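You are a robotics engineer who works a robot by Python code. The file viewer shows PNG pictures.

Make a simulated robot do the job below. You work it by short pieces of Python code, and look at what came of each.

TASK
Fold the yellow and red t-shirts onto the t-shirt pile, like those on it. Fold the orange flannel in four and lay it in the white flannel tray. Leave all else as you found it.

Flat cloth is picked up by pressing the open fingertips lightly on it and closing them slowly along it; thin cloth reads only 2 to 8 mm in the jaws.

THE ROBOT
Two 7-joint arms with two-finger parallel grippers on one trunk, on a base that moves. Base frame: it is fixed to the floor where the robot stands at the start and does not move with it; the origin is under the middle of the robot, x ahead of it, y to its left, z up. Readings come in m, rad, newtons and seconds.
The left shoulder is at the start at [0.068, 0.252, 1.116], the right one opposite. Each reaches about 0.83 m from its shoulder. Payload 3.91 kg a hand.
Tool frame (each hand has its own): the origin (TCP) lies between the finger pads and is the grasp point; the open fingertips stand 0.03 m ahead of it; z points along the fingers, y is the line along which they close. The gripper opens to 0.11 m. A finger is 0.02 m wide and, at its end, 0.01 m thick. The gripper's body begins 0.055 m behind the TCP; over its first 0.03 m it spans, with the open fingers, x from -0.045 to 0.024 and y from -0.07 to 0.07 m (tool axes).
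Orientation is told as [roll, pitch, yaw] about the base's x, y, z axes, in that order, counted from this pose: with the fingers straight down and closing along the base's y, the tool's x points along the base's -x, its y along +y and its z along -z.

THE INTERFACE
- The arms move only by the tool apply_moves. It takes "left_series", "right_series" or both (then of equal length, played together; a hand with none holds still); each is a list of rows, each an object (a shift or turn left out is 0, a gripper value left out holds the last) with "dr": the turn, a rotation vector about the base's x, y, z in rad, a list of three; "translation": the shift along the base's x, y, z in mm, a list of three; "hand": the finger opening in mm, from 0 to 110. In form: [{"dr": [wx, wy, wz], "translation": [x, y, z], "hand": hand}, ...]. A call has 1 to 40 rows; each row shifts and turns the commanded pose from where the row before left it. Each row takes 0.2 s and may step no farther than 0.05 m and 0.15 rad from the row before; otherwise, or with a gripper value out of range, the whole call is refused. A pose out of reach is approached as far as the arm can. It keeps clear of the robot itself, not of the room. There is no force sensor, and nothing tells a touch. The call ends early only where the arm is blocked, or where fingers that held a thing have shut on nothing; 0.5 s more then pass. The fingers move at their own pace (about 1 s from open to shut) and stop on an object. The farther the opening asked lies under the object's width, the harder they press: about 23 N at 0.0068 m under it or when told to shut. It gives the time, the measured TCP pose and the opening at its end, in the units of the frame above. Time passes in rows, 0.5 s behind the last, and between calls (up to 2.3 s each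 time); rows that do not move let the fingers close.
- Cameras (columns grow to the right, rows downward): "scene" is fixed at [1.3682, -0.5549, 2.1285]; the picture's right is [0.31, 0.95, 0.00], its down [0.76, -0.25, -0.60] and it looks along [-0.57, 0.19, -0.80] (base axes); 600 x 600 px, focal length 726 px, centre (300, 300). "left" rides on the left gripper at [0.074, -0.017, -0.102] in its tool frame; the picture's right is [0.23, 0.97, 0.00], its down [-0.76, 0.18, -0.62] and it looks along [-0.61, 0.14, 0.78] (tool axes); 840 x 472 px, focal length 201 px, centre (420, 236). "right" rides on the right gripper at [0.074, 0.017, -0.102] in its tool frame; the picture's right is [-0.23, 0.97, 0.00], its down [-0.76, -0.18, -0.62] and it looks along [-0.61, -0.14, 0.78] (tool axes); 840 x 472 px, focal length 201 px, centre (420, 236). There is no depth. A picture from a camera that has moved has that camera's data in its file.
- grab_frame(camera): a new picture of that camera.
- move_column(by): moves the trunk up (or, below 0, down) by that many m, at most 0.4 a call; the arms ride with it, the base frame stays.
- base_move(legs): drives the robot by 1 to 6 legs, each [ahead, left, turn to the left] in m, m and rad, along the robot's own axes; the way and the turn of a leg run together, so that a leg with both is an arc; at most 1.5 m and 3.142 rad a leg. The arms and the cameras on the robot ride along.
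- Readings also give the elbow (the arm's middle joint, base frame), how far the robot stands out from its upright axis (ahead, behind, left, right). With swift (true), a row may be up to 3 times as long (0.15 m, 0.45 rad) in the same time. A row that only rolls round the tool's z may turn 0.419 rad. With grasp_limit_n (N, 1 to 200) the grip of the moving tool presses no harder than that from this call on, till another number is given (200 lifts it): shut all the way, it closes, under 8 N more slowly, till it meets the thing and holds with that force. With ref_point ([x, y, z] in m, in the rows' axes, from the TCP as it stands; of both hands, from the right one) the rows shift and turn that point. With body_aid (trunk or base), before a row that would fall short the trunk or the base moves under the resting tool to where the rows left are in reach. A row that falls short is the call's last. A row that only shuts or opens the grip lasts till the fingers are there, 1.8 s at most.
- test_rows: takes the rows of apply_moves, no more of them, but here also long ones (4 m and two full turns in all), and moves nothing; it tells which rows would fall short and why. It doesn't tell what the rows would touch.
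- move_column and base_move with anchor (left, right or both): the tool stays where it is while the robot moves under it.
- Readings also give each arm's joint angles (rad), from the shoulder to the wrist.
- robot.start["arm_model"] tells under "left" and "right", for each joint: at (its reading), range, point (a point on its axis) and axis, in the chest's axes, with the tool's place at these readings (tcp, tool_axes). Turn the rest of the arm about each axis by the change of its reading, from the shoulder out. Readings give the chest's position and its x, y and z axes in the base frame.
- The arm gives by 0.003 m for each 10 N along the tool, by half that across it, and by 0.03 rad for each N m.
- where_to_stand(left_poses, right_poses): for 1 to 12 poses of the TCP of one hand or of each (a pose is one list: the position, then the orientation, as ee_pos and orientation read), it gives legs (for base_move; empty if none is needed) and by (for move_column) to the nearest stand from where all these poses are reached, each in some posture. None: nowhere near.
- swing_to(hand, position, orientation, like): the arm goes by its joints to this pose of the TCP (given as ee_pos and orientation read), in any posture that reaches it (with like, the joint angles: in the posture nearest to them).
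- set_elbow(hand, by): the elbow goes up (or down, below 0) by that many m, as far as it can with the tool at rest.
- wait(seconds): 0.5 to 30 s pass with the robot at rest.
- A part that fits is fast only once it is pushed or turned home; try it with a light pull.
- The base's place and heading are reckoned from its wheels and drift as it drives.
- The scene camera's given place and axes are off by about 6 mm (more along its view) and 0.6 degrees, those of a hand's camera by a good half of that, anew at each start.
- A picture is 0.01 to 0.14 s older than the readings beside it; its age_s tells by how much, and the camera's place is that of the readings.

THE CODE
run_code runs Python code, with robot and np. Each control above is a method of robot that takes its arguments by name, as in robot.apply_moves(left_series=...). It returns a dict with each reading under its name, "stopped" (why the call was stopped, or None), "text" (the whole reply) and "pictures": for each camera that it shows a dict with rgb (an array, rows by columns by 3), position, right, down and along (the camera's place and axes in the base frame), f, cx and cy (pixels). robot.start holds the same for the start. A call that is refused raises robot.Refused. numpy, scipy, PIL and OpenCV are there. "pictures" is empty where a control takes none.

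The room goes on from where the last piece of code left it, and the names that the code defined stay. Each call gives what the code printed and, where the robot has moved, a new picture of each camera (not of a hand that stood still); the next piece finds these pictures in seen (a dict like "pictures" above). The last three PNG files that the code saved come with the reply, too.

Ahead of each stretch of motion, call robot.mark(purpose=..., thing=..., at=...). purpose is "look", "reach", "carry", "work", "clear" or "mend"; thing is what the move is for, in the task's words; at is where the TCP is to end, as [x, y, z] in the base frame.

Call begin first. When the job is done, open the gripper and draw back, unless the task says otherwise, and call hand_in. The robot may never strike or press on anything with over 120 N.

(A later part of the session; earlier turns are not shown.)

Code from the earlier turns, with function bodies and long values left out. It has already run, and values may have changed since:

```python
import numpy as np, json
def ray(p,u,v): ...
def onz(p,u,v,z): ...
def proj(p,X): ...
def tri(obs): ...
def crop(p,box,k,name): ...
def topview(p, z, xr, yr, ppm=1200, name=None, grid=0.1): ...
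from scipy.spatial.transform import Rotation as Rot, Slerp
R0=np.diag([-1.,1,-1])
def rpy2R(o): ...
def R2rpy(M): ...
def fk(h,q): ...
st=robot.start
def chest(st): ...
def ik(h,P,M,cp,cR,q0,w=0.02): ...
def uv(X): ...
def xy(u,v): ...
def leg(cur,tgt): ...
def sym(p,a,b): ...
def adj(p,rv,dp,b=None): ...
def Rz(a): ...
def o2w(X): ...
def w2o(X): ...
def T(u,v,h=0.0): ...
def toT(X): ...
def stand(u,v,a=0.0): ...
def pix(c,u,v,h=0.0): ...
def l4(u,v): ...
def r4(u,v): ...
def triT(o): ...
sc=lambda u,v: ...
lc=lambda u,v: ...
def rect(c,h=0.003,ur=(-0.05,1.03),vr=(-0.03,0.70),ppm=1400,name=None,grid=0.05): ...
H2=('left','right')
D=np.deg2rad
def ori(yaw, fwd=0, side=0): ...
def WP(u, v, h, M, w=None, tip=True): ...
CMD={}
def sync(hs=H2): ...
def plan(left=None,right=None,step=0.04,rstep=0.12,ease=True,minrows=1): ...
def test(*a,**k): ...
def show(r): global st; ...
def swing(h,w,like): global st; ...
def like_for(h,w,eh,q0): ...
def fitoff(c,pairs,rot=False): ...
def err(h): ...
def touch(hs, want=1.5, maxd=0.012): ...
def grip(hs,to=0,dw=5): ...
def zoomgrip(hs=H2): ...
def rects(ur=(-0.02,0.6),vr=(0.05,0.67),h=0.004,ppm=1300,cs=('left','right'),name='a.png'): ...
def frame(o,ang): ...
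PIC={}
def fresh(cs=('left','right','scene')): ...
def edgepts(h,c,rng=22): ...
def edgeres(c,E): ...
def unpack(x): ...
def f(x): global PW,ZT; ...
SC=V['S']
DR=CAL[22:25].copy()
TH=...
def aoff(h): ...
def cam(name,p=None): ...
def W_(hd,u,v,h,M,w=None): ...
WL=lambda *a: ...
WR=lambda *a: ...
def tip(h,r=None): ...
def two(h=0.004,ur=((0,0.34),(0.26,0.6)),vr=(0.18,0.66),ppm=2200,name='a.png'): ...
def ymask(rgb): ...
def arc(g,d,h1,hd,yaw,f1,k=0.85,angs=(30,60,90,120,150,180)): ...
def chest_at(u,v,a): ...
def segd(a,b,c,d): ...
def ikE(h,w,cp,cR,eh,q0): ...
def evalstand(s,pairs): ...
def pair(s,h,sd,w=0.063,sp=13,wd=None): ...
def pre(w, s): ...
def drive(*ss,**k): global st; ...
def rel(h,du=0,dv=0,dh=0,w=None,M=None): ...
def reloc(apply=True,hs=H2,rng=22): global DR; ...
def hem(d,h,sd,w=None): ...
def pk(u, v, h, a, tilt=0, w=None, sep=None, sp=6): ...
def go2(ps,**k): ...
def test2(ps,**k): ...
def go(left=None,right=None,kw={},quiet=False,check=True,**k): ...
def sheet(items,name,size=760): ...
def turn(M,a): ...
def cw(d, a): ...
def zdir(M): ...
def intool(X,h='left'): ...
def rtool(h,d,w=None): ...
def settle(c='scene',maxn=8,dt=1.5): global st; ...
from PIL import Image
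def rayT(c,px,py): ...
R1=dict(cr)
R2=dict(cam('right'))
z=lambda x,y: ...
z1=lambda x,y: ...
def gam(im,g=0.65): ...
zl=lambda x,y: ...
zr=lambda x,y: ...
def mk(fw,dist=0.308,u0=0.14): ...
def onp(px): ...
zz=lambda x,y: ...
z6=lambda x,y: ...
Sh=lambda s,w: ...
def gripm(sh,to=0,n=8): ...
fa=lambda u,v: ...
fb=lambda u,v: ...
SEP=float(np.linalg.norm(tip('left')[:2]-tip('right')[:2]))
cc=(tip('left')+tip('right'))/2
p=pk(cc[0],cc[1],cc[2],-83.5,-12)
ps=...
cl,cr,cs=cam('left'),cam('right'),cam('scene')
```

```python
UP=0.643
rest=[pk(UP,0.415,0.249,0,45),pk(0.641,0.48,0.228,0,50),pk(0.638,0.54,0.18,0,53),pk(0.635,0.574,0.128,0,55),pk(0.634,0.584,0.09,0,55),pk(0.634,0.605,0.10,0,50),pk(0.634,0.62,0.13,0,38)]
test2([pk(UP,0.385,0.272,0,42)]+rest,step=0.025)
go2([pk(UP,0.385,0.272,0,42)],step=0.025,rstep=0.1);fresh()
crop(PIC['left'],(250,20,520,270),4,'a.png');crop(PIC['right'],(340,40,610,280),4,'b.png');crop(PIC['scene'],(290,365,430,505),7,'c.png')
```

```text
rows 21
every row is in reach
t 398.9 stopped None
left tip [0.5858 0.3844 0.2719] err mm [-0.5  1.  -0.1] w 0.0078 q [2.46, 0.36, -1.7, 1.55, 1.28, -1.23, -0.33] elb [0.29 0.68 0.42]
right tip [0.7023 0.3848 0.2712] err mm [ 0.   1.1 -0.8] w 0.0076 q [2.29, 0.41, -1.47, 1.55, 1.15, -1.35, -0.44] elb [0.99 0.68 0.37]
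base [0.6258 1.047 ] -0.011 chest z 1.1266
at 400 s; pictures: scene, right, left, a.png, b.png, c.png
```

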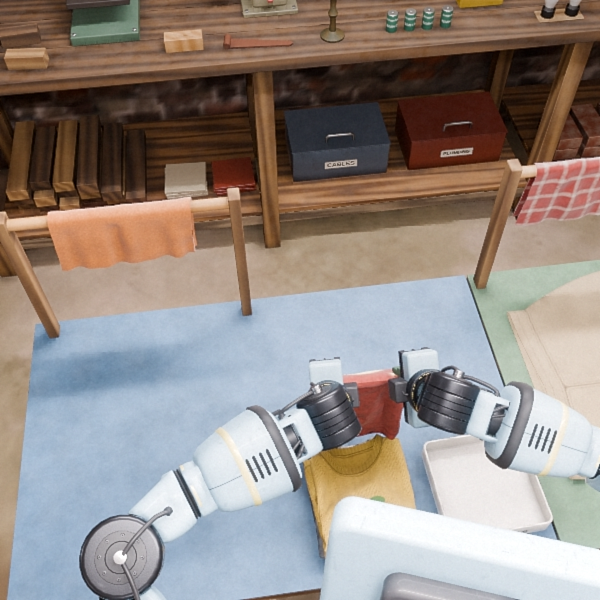

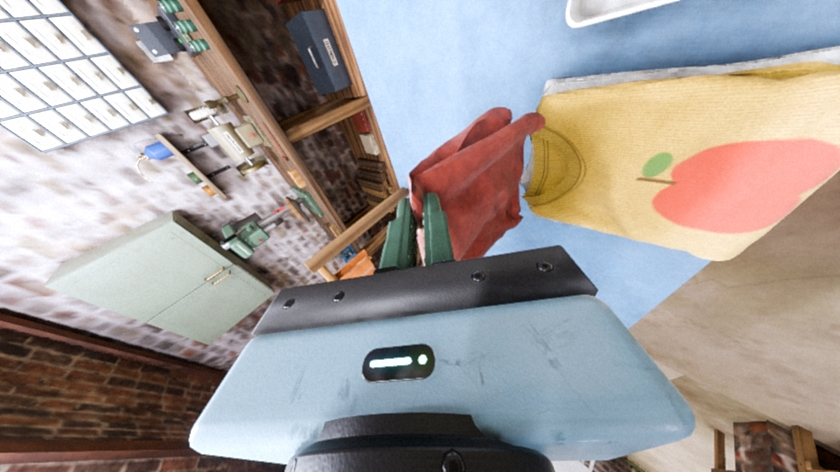

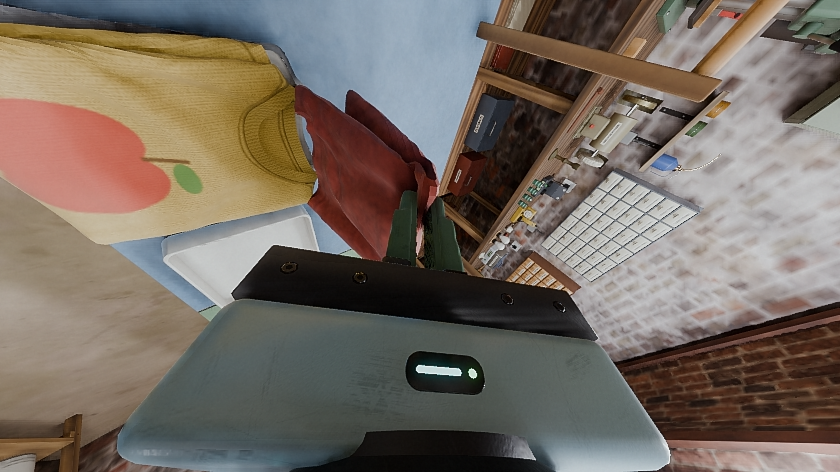

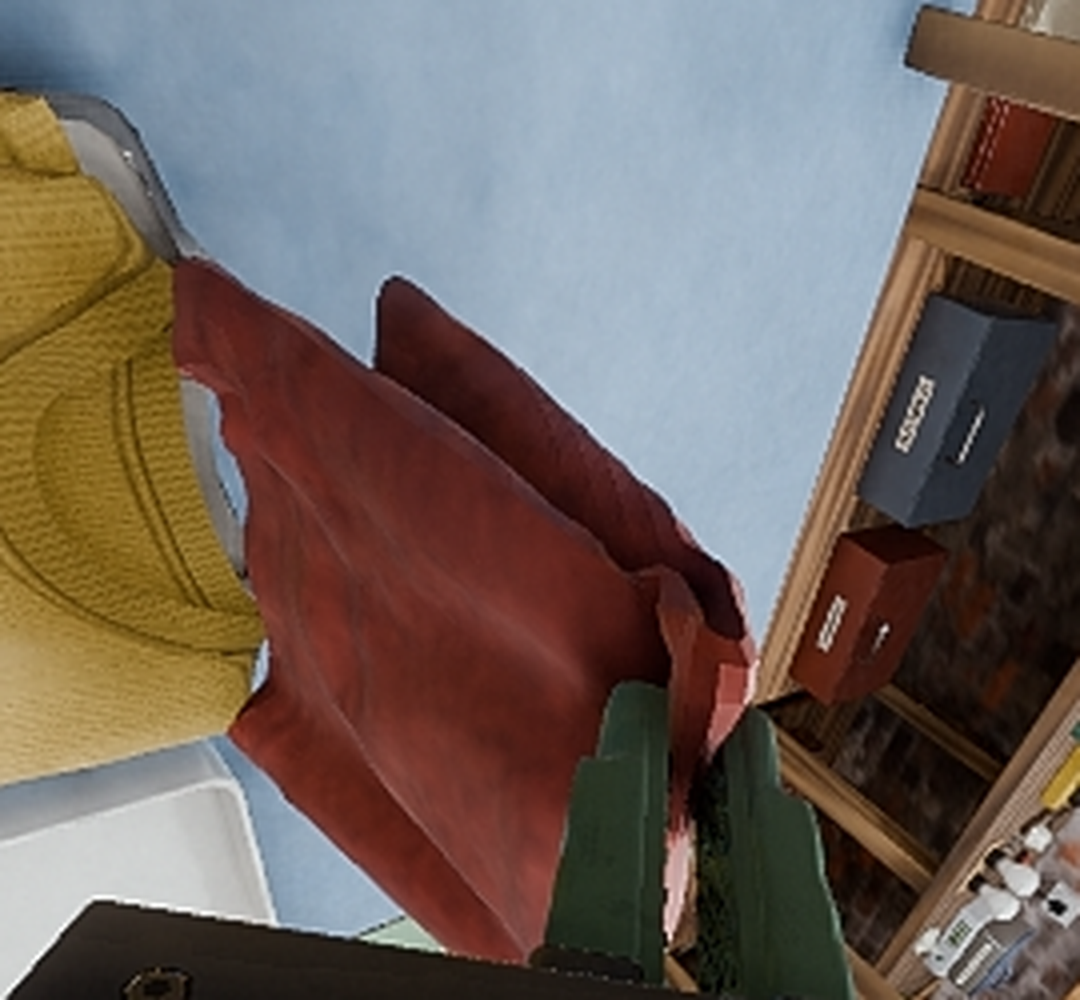

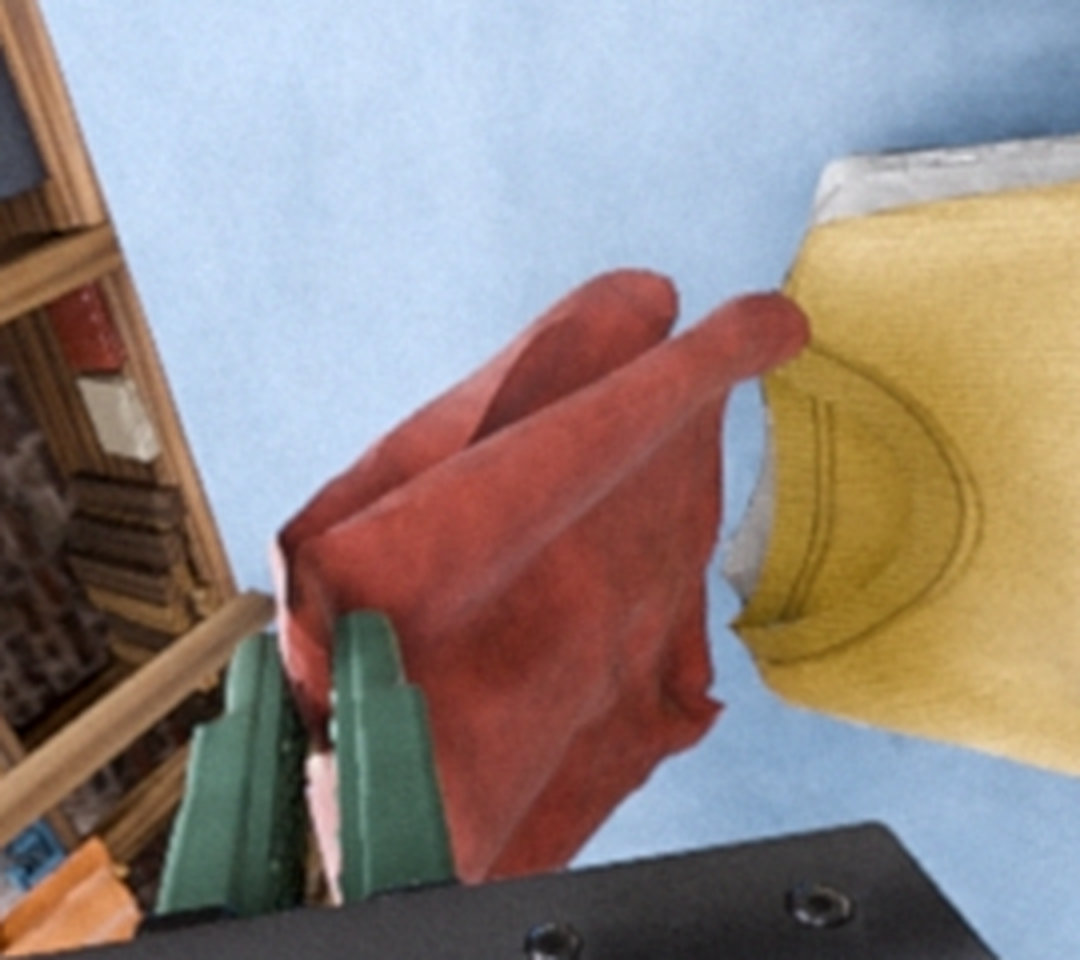

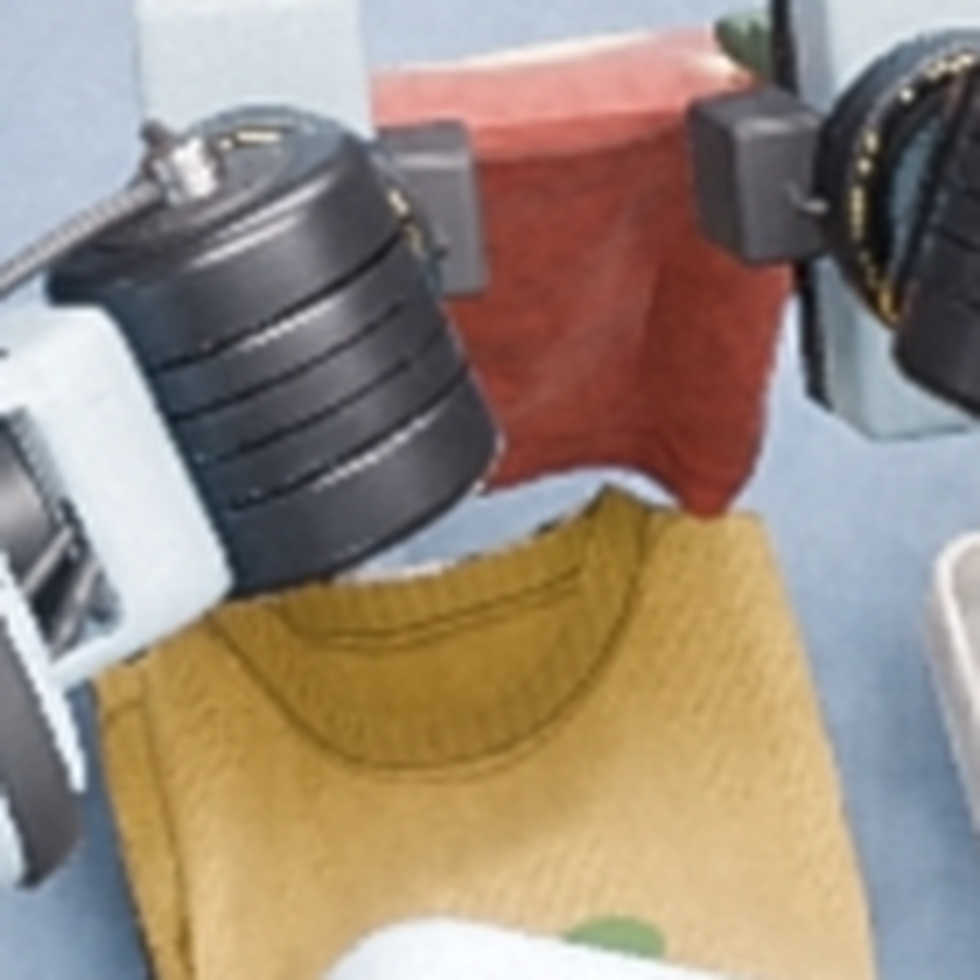

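```python
cl,cr,cs=cam('left'),cam('right'),cam('scene')
fa=lambda u,v:(cl,250+u/4,20+v/4);fb=lambda u,v:(cr,340+u/4,40+v/4);fc=lambda u,v:(cs,290+u/7,365+v/7)
print('hemL',triT([fa(180,268),fb(700,735)]));print('hemL2',triT([fa(178,365),fb(720,705)]))
print('hemR',triT([fa(230,735),fb(806,325),fc(705,518)]))
print('yel collar R',triT([fa(262,640),fb(762,385),fc(608,485)]),'L',triT([fa(172,262),fb(733,627)]))
```

```text
hemL (array([0.5584, 0.4061, 0.1068]), [0.0051, 0.0051])
hemL2 (array([0.578 , 0.4119, 0.1096]), [0.0043, 0.0043])
hemR (array([0.6992, 0.4153, 0.0934]), [0.0033, 0.0049, 0.0056])
yel collar R (array([0.6766, 0.3964, 0.0754]), [0.0017, 0.0009, 0.0025]) L (array([0.5703, 0.3939, 0.0519]), [0.0035, 0.0035])
at 400 s; pictures: none, as the robot has not moved
```

```python
ps=[pk(0.645,0.394,0.246,0,44),pk(0.644,0.463,0.231,0,49),pk(0.640,0.530,0.186,0,53),pk(0.636,0.572,0.13,0,55),pk(0.635,0.586,0.093,0,55)]
robot.mark(purpose='carry',thing='red t-shirt',at=ps[-1][0][0].tolist())
go2(ps,step=0.022);fresh()
rects(h=0.085,ur=(0.48,0.80),vr=(0.32,0.68),ppm=1700,cs=('left','right','scene'));zoomgrip()
```

```text
t 403.6 stopped None
left tip [0.5773 0.586  0.0926] err mm [ 0.   0.4 -0.3] w 0.0078 q [2.23, 0.35, -2.02, 2.41, 0.51, -1.64, 0.6] elb [0.29 0.66 0.34]
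right tip [0.6939 0.586  0.0928] err mm [ 0.1  0.6 -0.3] w 0.0076 q [2.0, 0.48, -1.82, 2.41, 0.38, -1.69, 0.33] elb [1.01 0.68 0.27]
base [0.6258 1.047 ] -0.011 chest z 1.1265
at 405 s; pictures: scene, right, left, a.png, g.png
```

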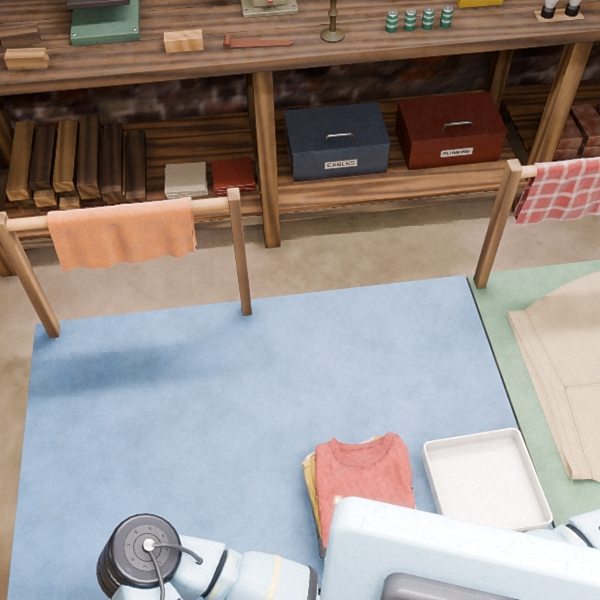

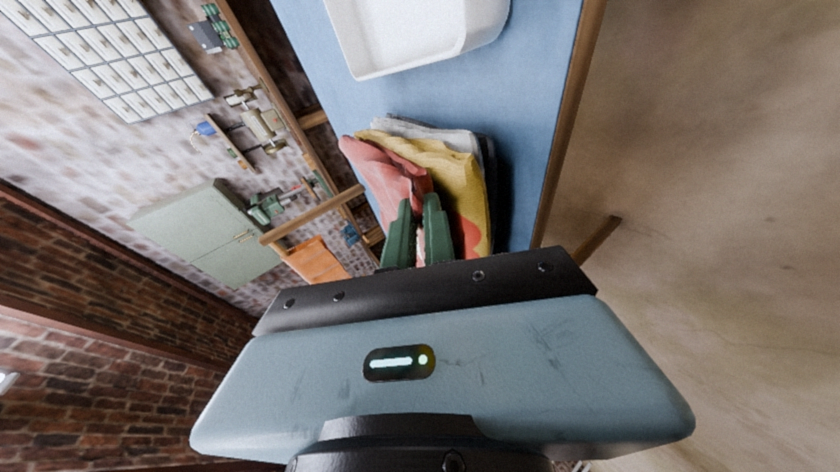

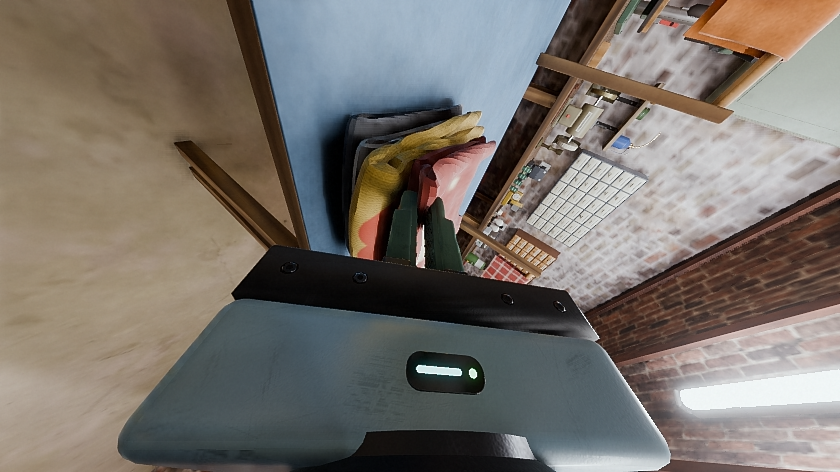

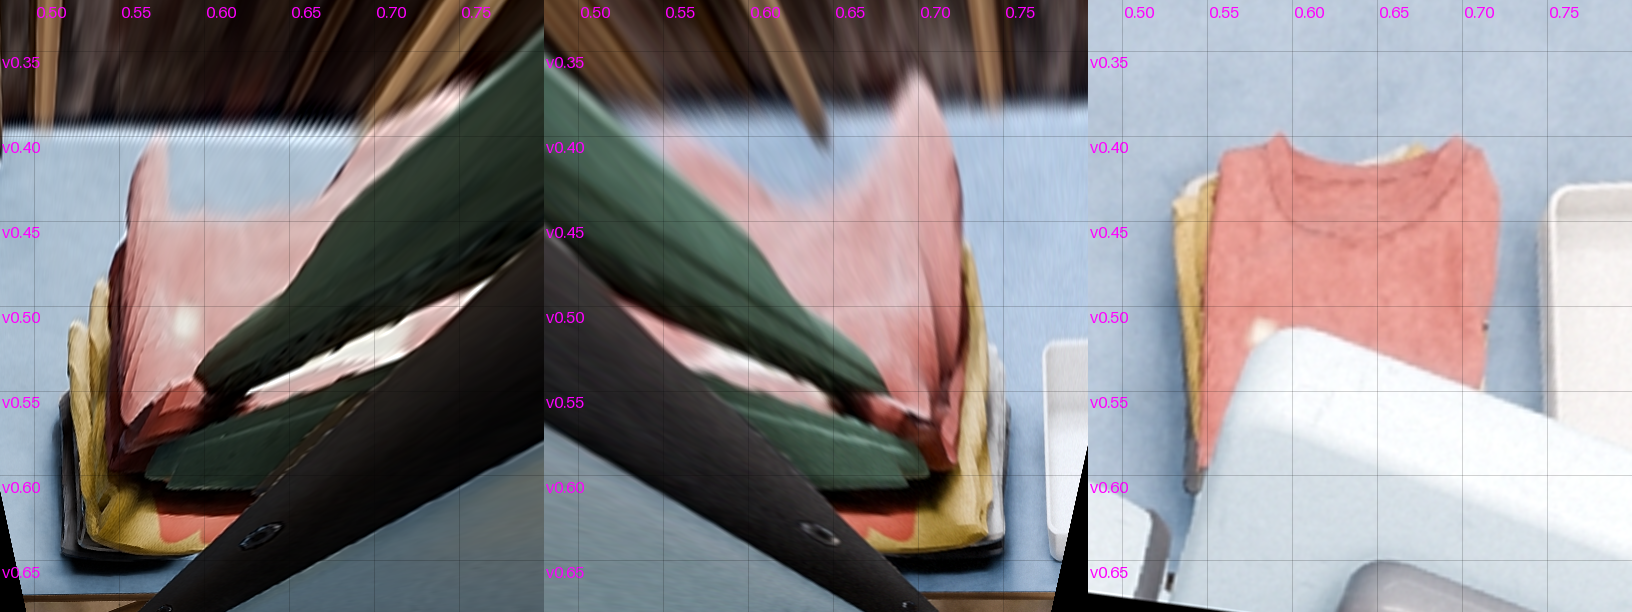

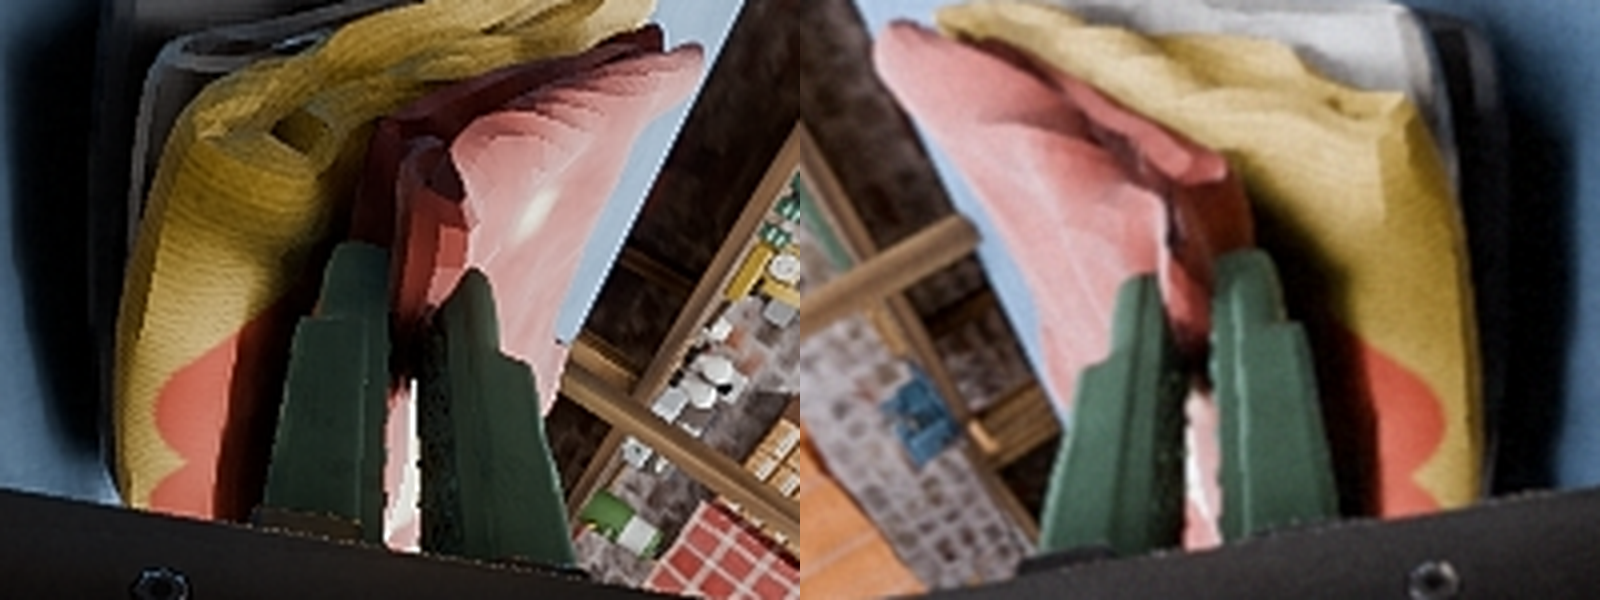

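```python
robot.mark(purpose='clear',thing='red t-shirt',at=pk(0.635,0.62,0.13,0,38)[0][0].tolist())
ps=[pk(0.635,0.604,0.099,0,52,26),pk(0.635,0.621,0.112,0,44,26),pk(0.635,0.622,0.15,0,33,30,0.14),pk(0.63,0.54,0.24,0,18,44,0.2)]
test2([pk(0.635,0.586,0.093,0,55,26)]+ps,step=0.025)
go2([pk(0.635,0.586,0.093,0,55,26)],minrows=3,quiet=True,kw=dict(grasp_limit_n=200))
go2(ps,step=0.025);fresh()
rects(h=0.085,ur=(0.48,0.80),vr=(0.32,0.68),ppm=2400,cs=('left','right'))
```

```text
rows 11
every row is in reach
t 409.9 stopped None
left tip [0.5305 0.5397 0.2407] err mm [-0.3  0.4  0.7] w 0.0432 q [2.44, 0.6, -1.55, 1.92, 1.66, -1.5, -0.25] elb [0.21 0.7  0.4 ]
right tip [0.7306 0.5404 0.2398] err mm [ 0.4  0.5 -0.2] w 0.0432 q [2.23, 0.56, -1.31, 1.88, 1.53, -1.68, -0.28] elb [1.03 0.69 0.35]
base [0.6258 1.047 ] -0.011 chest z 1.1264
at 410 s; pictures: scene, right, left, a.png
```

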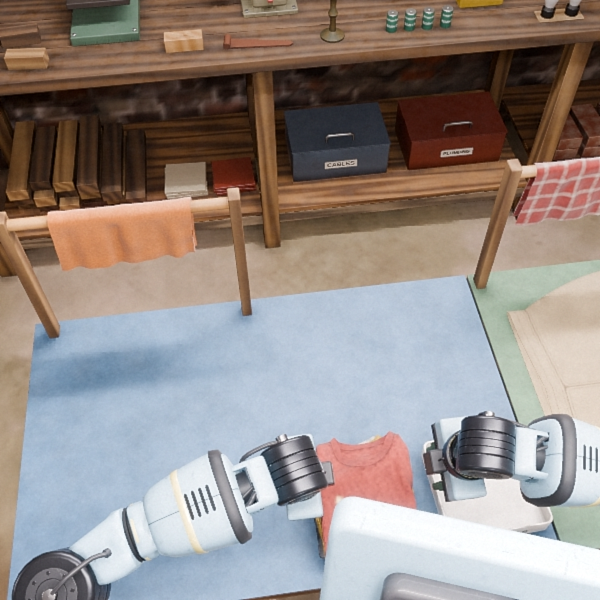

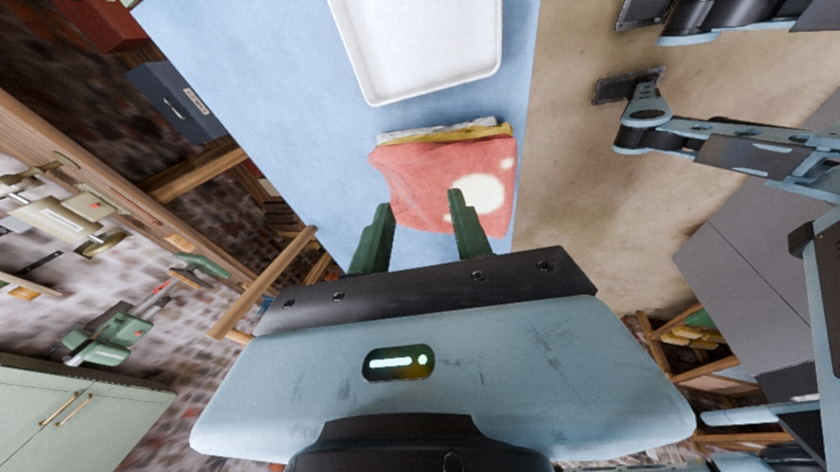

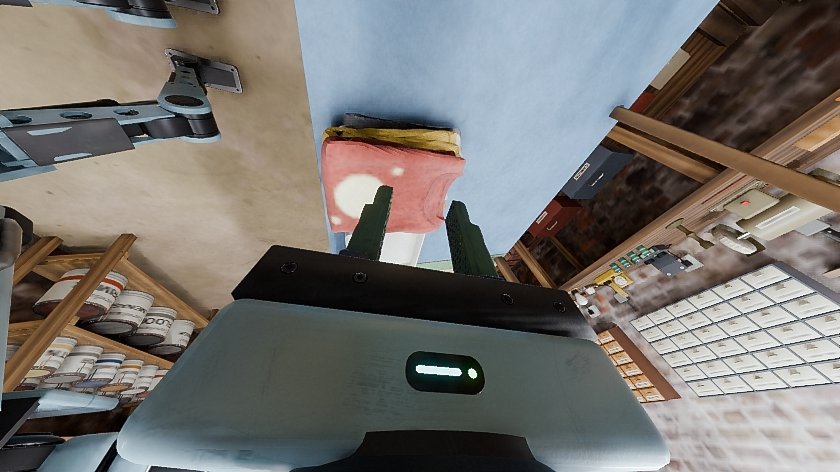

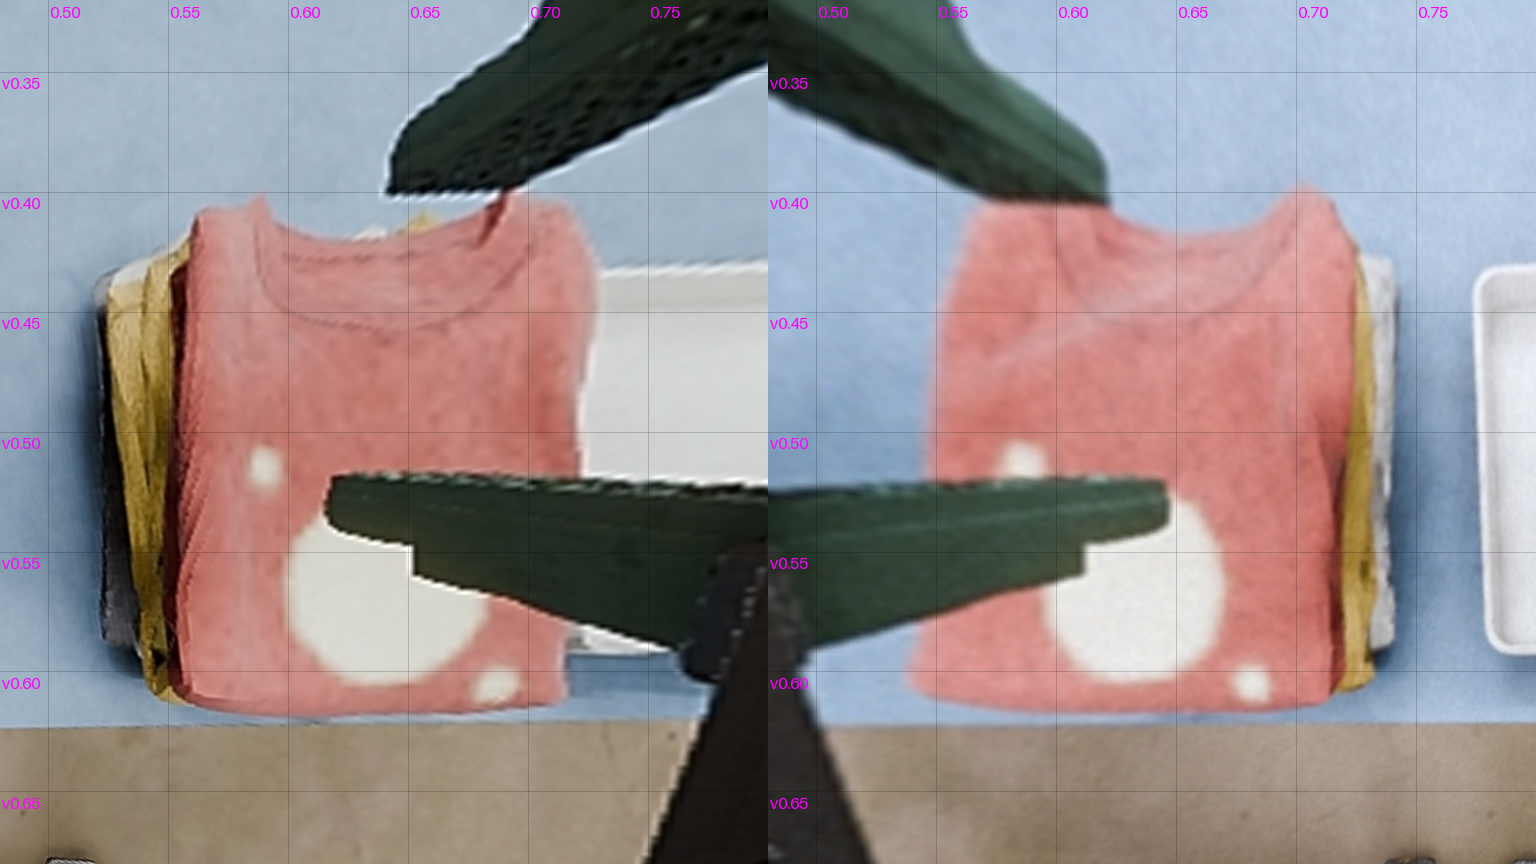

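```python
crop(R1,(115,160,325,310),7,'a.png');crop(R2,(140,150,360,330),7,'b.png');crop(PIC['scene'],(0,175,260,345),6,'c.png')
print(toT(R1['position']),toT(R2['position']))
```

```text
[0.638 0.469 0.265] [0.5357 0.2877 0.1598]
at 410 s; pictures: a.png, b.png, c.png
```

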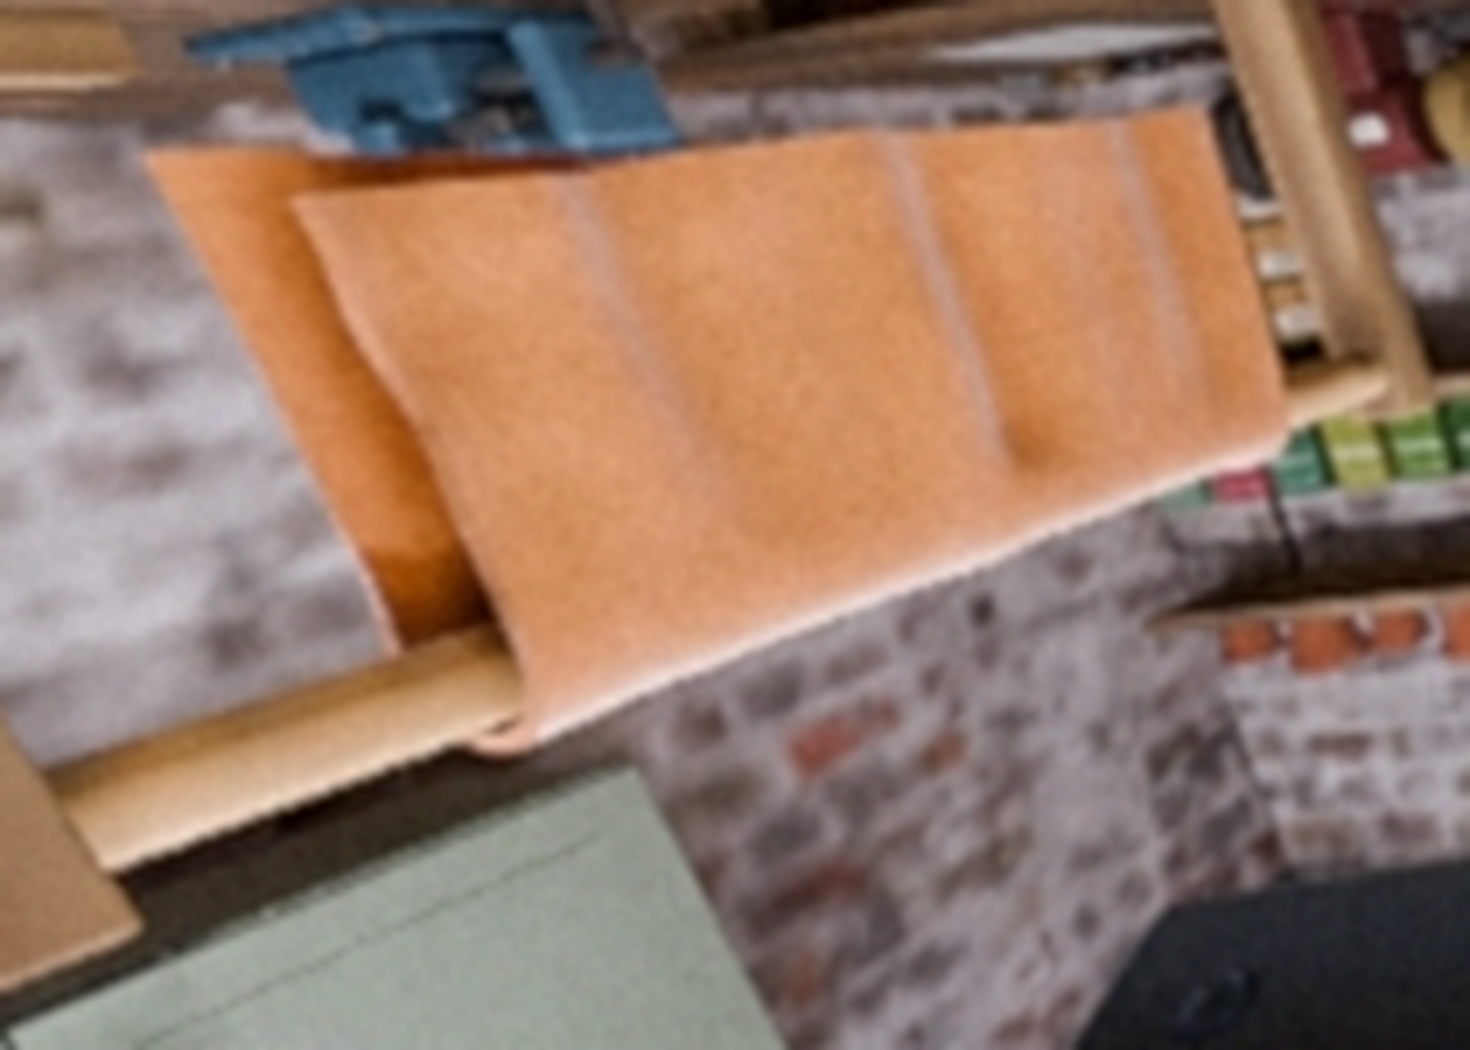

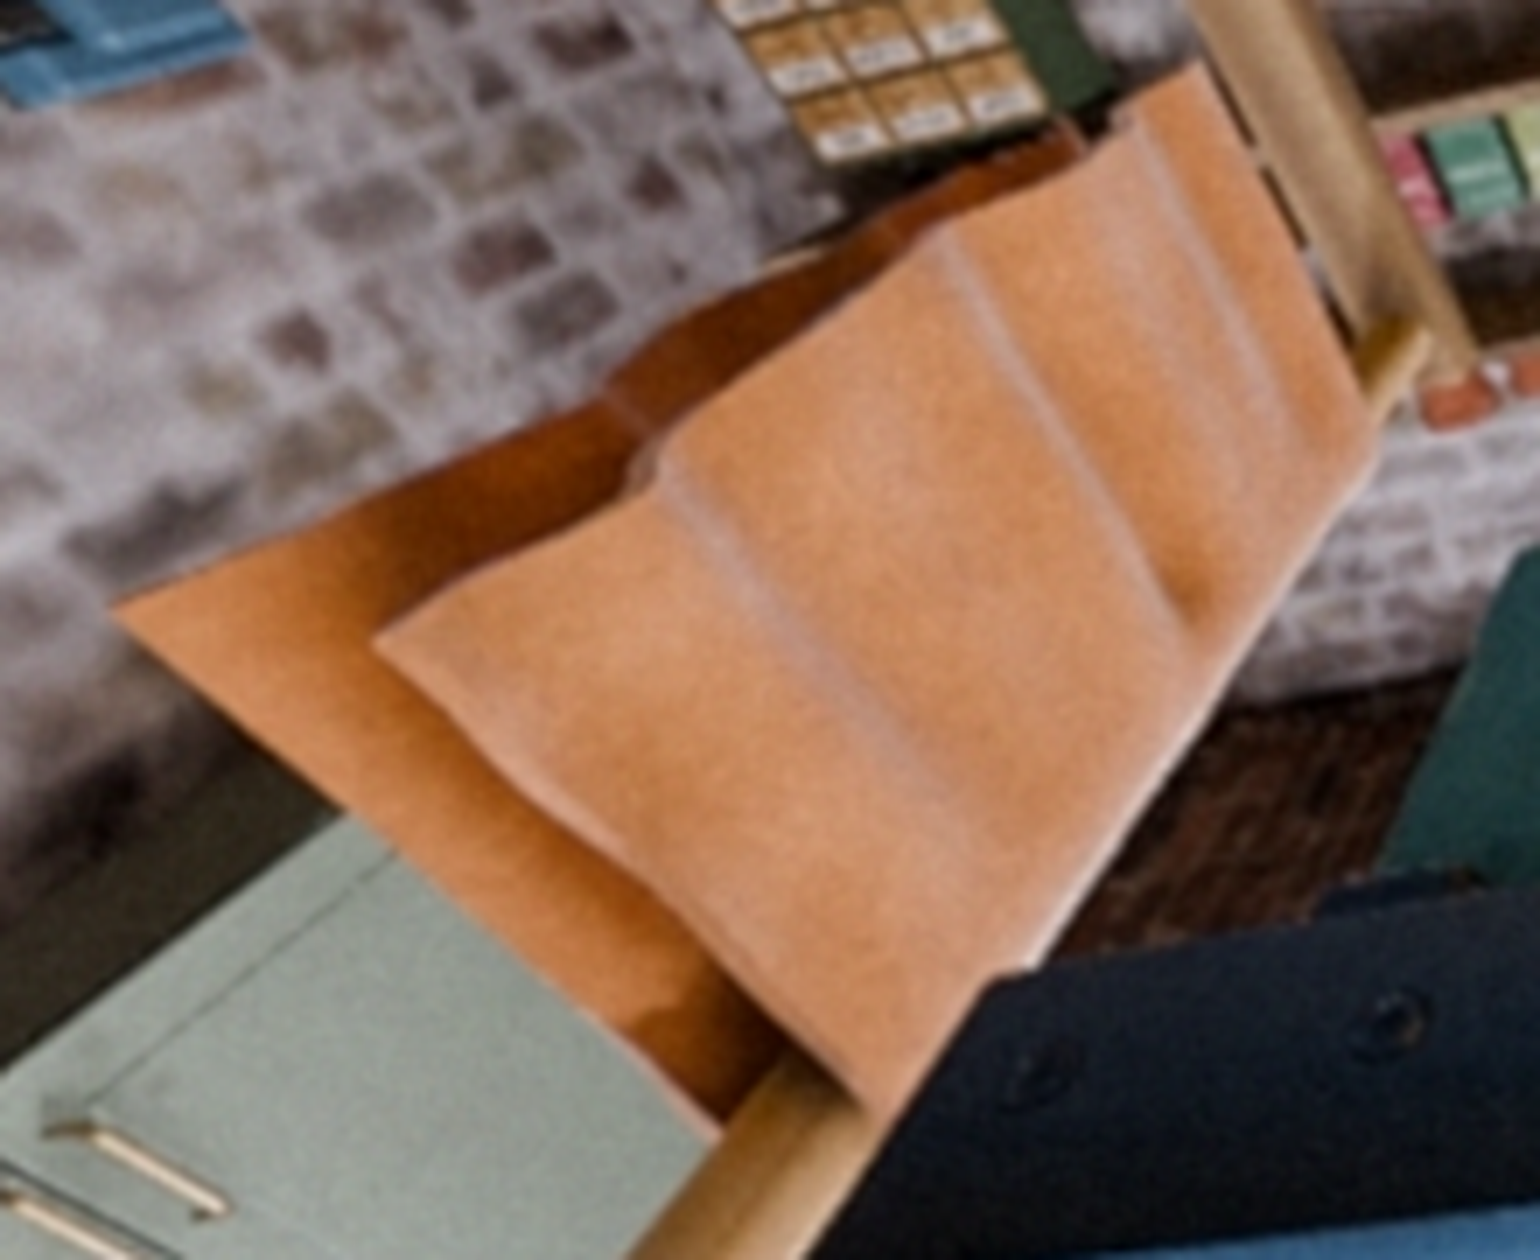

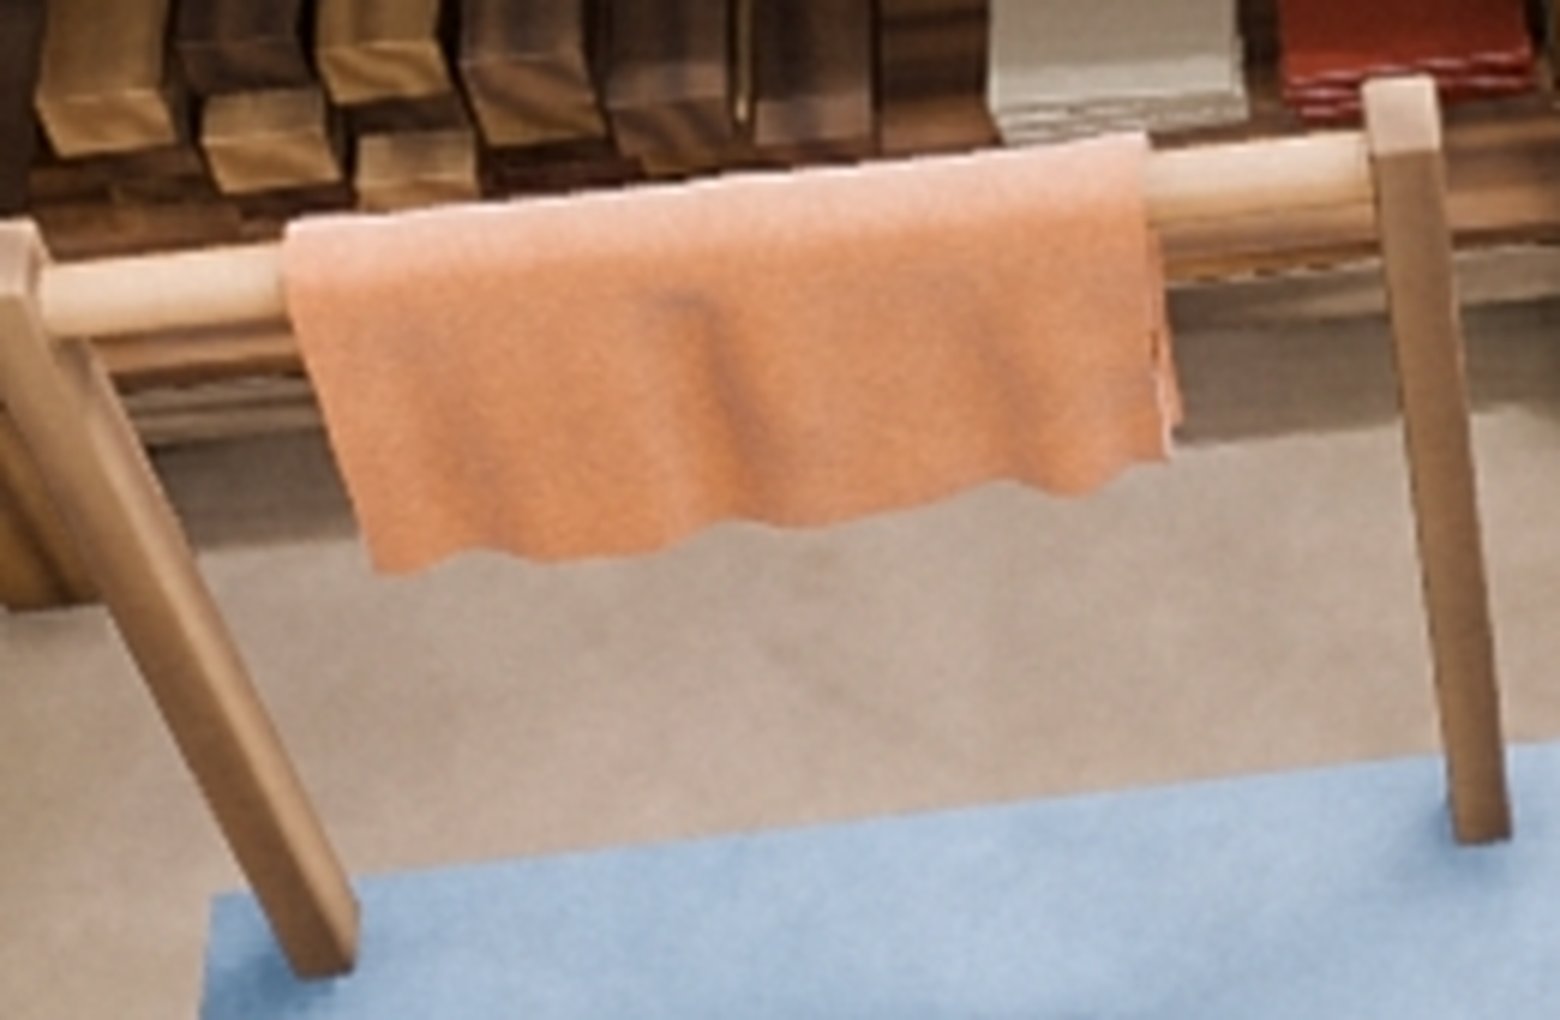

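```python
cl,cr,cs=cam('left'),cam('right'),cam('scene')
f1=lambda u,v:(R1,115+u/7,160+v/7);f2=lambda u,v:(R2,140+u/7,150+v/7);f3=lambda u,v:(cs,u/6,175+v/6)
FL={}
for nm,o in dict(frontR=[f1(295,202),f2(375,642),f3(1168,460)],frontL=[f1(1205,105),f2(1198,62),f3(378,574)],backR=[f1(146,153),f2(108,608),f3(1182,420)],topR=[f1(510,752),f3(1143,165)],topL=[f1(1278,445),f2(1375,455),f3(286,255)],wave1=[f1(570,175),f2(650,465),f3(1040,490)]).items():
    X,e=triT(o);FL[nm]=X;print(nm,X.round(3),np.round(e,4))
o,d=rayT(R2,140+1060/7,150+118/7);print('backL?',[(o+d*(v-o[1])/d[1]).round(3) for v in (0.0,0.01,0.02)])
ims=[rect(cs,0.04,(0.72,1.0),(0.36,0.66),3000),rect(cr,0.04,(0.72,1.0),(0.36,0.66),3000)]
im=Image.new('RGB',(1680,900));im.paste(ims[0],(0,0));im.paste(ims[1],(840,0));im.save('a.png')
crop(SC,(415,420,560,555),7,'b.png')
```

```text
frontR [0.375 0.039 0.229] [0.0037 0.002  0.002 ]
frontL [0.12  0.045 0.22 ] [0.0019 0.0014 0.0008]
backR [0.378 0.012 0.216] [0.0028 0.0024 0.0008]
topR [0.385 0.034 0.357] [0.0021 0.0021]
topL [0.125 0.033 0.35 ] [0.0036 0.0063 0.0032]
wave1 [0.332 0.047 0.229] [0.003  0.0026 0.0009]
backL? [array([0.134, 0.   , 0.224]), array([0.148, 0.01 , 0.221]), array([0.162, 0.02 , 0.219])]
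at 410 s; pictures: a.png, b.png
```

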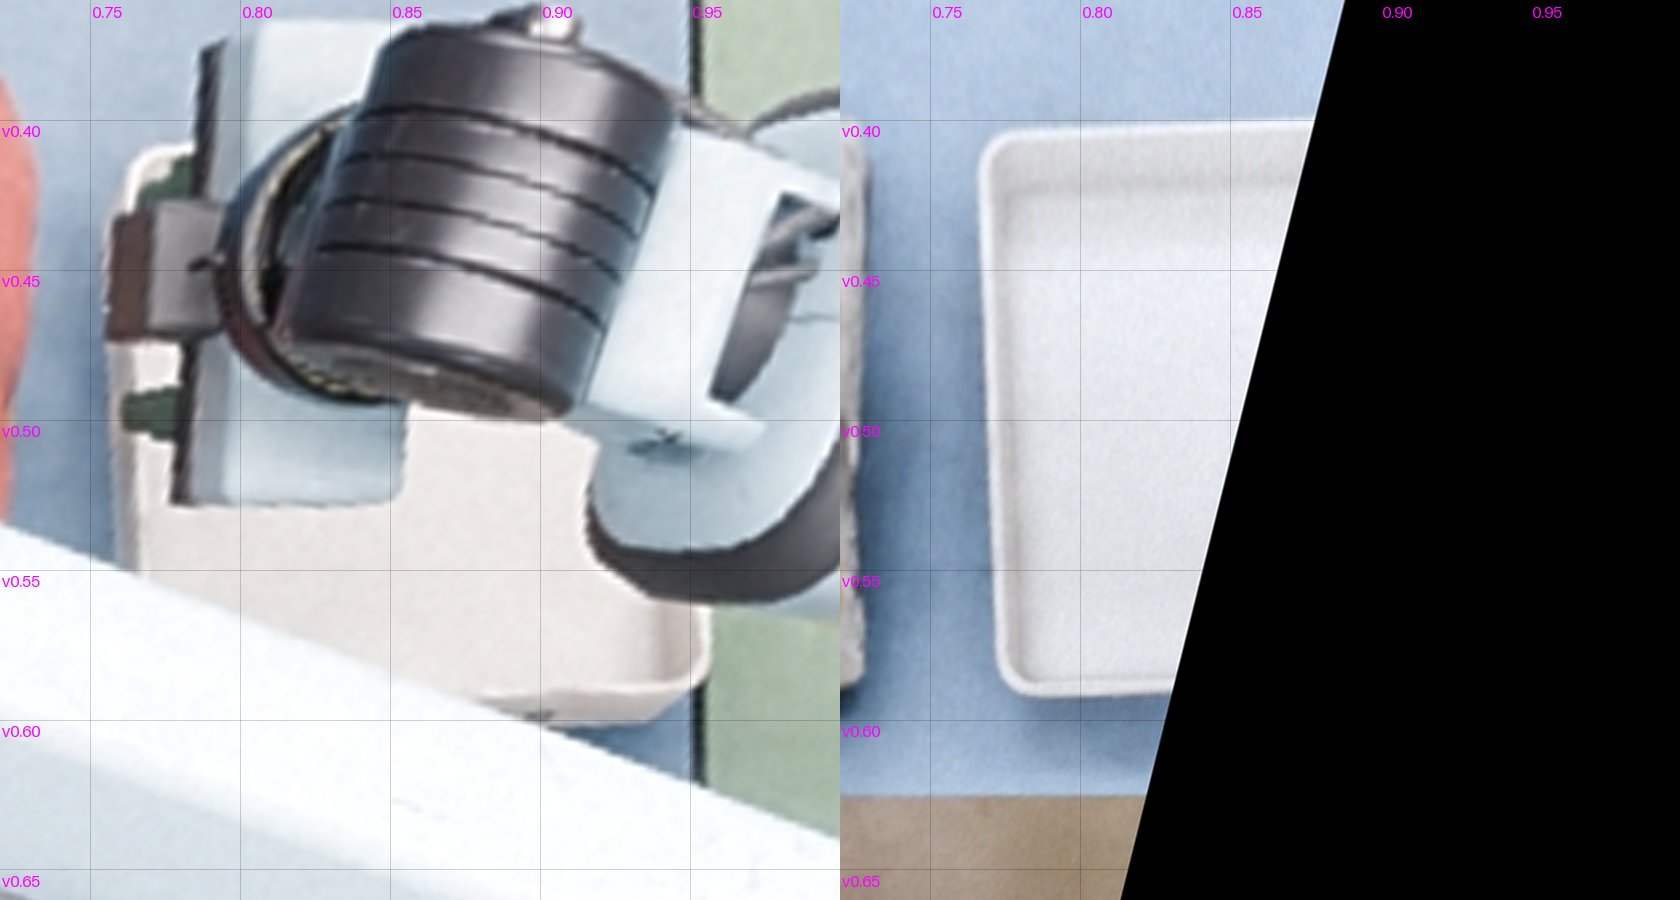

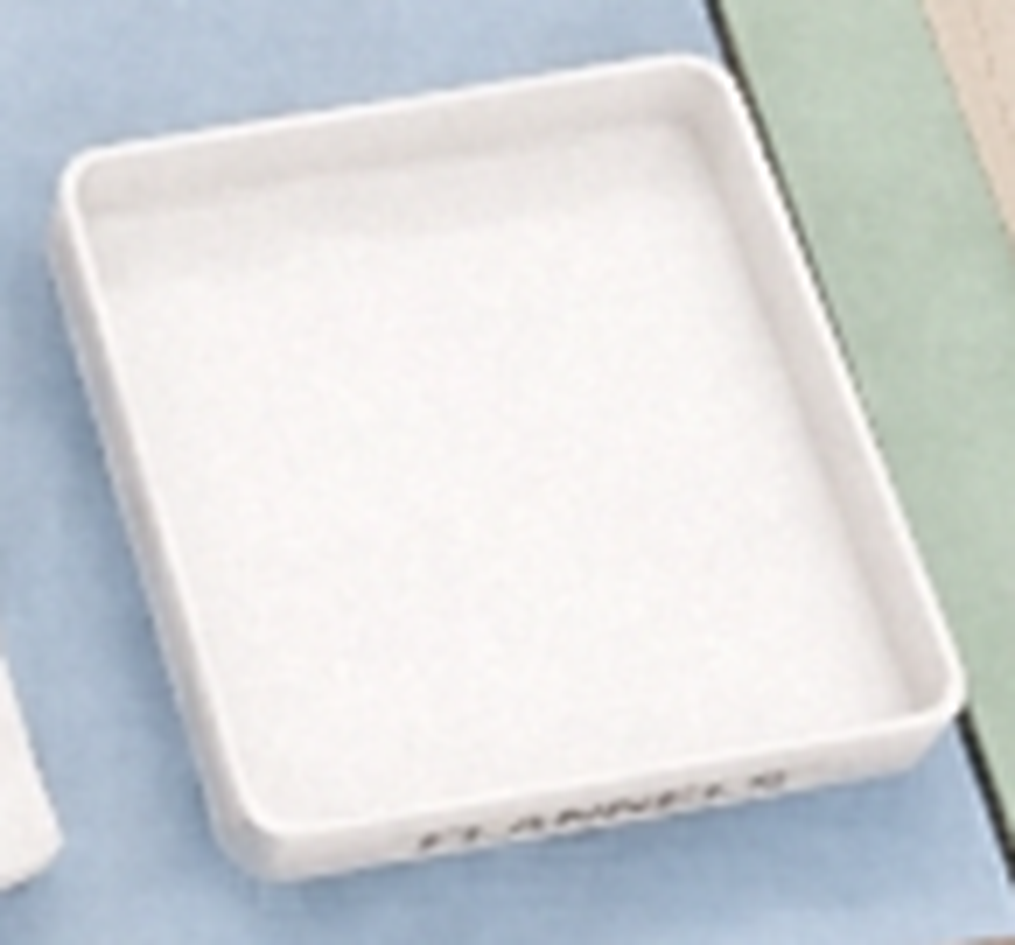

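```python
print(st['stands out'],st['chest position'],st.get('chest axes'))
def P6_(w): return [*w[0],*Rot.from_matrix(w[1]@R0.T).as_euler('xyz')]
def rail(f,sd=12,d=0.0,w=None,us=(0.147,0.36)):
    out=[]
    for hd,u,sg in(('left',us[0],-1),('right',us[1],1)):
        M=Rz(TH+np.pi-DR[2])@Rot.from_rotvec([0,-D(f),0]).as_matrix()@Rot.from_rotvec([sg*D(sd),0,0]).as_matrix()@Rz(sg*np.pi/2)@R0
        zd=np.array(zdir(M));out.append(W_(hd,*(np.array([u,0.025,0.343])+d*zd),M,w))
    return out
for f in (0,10,20,30):
    p=[rail(f,d=0.008),rail(f,d=-0.05)]
    r=robot.where_to_stand(left_poses=[P6_(x[0]) for x in p],right_poses=[P6_(x[1]) for x in p])
    lg=r.get('legs');b=np.array(st['robot x, y, heading'])
    print(f,r['text'][:300])
for f in (15,20,25,30):
    for dz in (0.1,0.15,0.2,0.25):
        p=[[(w[0]-[0,0,dz],w[1],w[2]) for w in rail(f,d=d)] for d in (0.008,-0.05)]
        print(f,dz,evalstand((0.253,0.80,0),p))
```

```text
[0.54, 0.3, 0.48, 0.47] [1.398, -0.4012, 1.1264] [[-0.8631, 0.1665, -0.4767], [-0.1894, -0.9819, 0.0], [-0.4681, 0.0903, 0.879]]
0 legs: None
by: None
10 legs: None
by: None
20 legs: None
by: None
30 legs: [[0.375, 0.225, 0.0]]
by: 0.1
15 0.1 [[0.64, 0.64, 0.31, 0.521], [0.64, 0.64, 0.34, 0.494]]
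15 0.15 [[0.64, 0.64, 0.31, 0.392], [0.64, 0.64, 0.33, 0.305]]
15 0.2 [[0.64, 0.64, 0.31, 0.317], [0.64, 0.64, 0.33, 0.167]]
15 0.25 [[0.64, 0.64, 0.31, 0.297], [0.64, 0.64, 0.33, 0.083]]
20 0.1 [[0.64, 0.64, 0.31, 0.263], [0.64, 0.64, 0.33, 0.163]]
20 0.15 [[0.64, 0.64, 0.31, 0.135], [0.64, 0.64, 0.33, 0.018]]
20 0.2 [[0.64, 0.64, 0.3, 0.065], [0.63, 0.64, 0.33, 0.003]]
20 0.25 [[0.64, 0.64, 0.3, 0.055], [0.62, 0.63, 0.33, 0.001]]
25 0.1 [[0.64, 0.64, 0.3, 0.037], [0.63, 0.63, 0.33, 0.005]]
25 0.15 [[0.63, 0.64, 0.3, 0.004], [0.61, 0.62, 0.33, 0.01]]
25 0.2 [[0.63, 0.63, 0.3, 0.002], [0.61, 0.61, 0.33, 0.003]]
25 0.25 [[0.63, 0.63, 0.3, 0.001], [0.6, 0.61, 0.33, 0.007]]
30 0.1 [[0.62, 0.63, 0.3, 0.006], [0.6, 0.61, 0.33, 0.004]]
30 0.15 [[0.61, 0.62, 0.3, 0.002], [0.59, 0.6, 0.33, 0.009]]
30 0.2 [[0.61, 0.62, 0.3, 0.005], [0.58, 0.59, 0.33, 0.002]]
30 0.25 [[0.61, 0.62, 0.3, 0.002], [0.58, 0.59, 0.33, 0.001]]
at 410 s; pictures: scene
```

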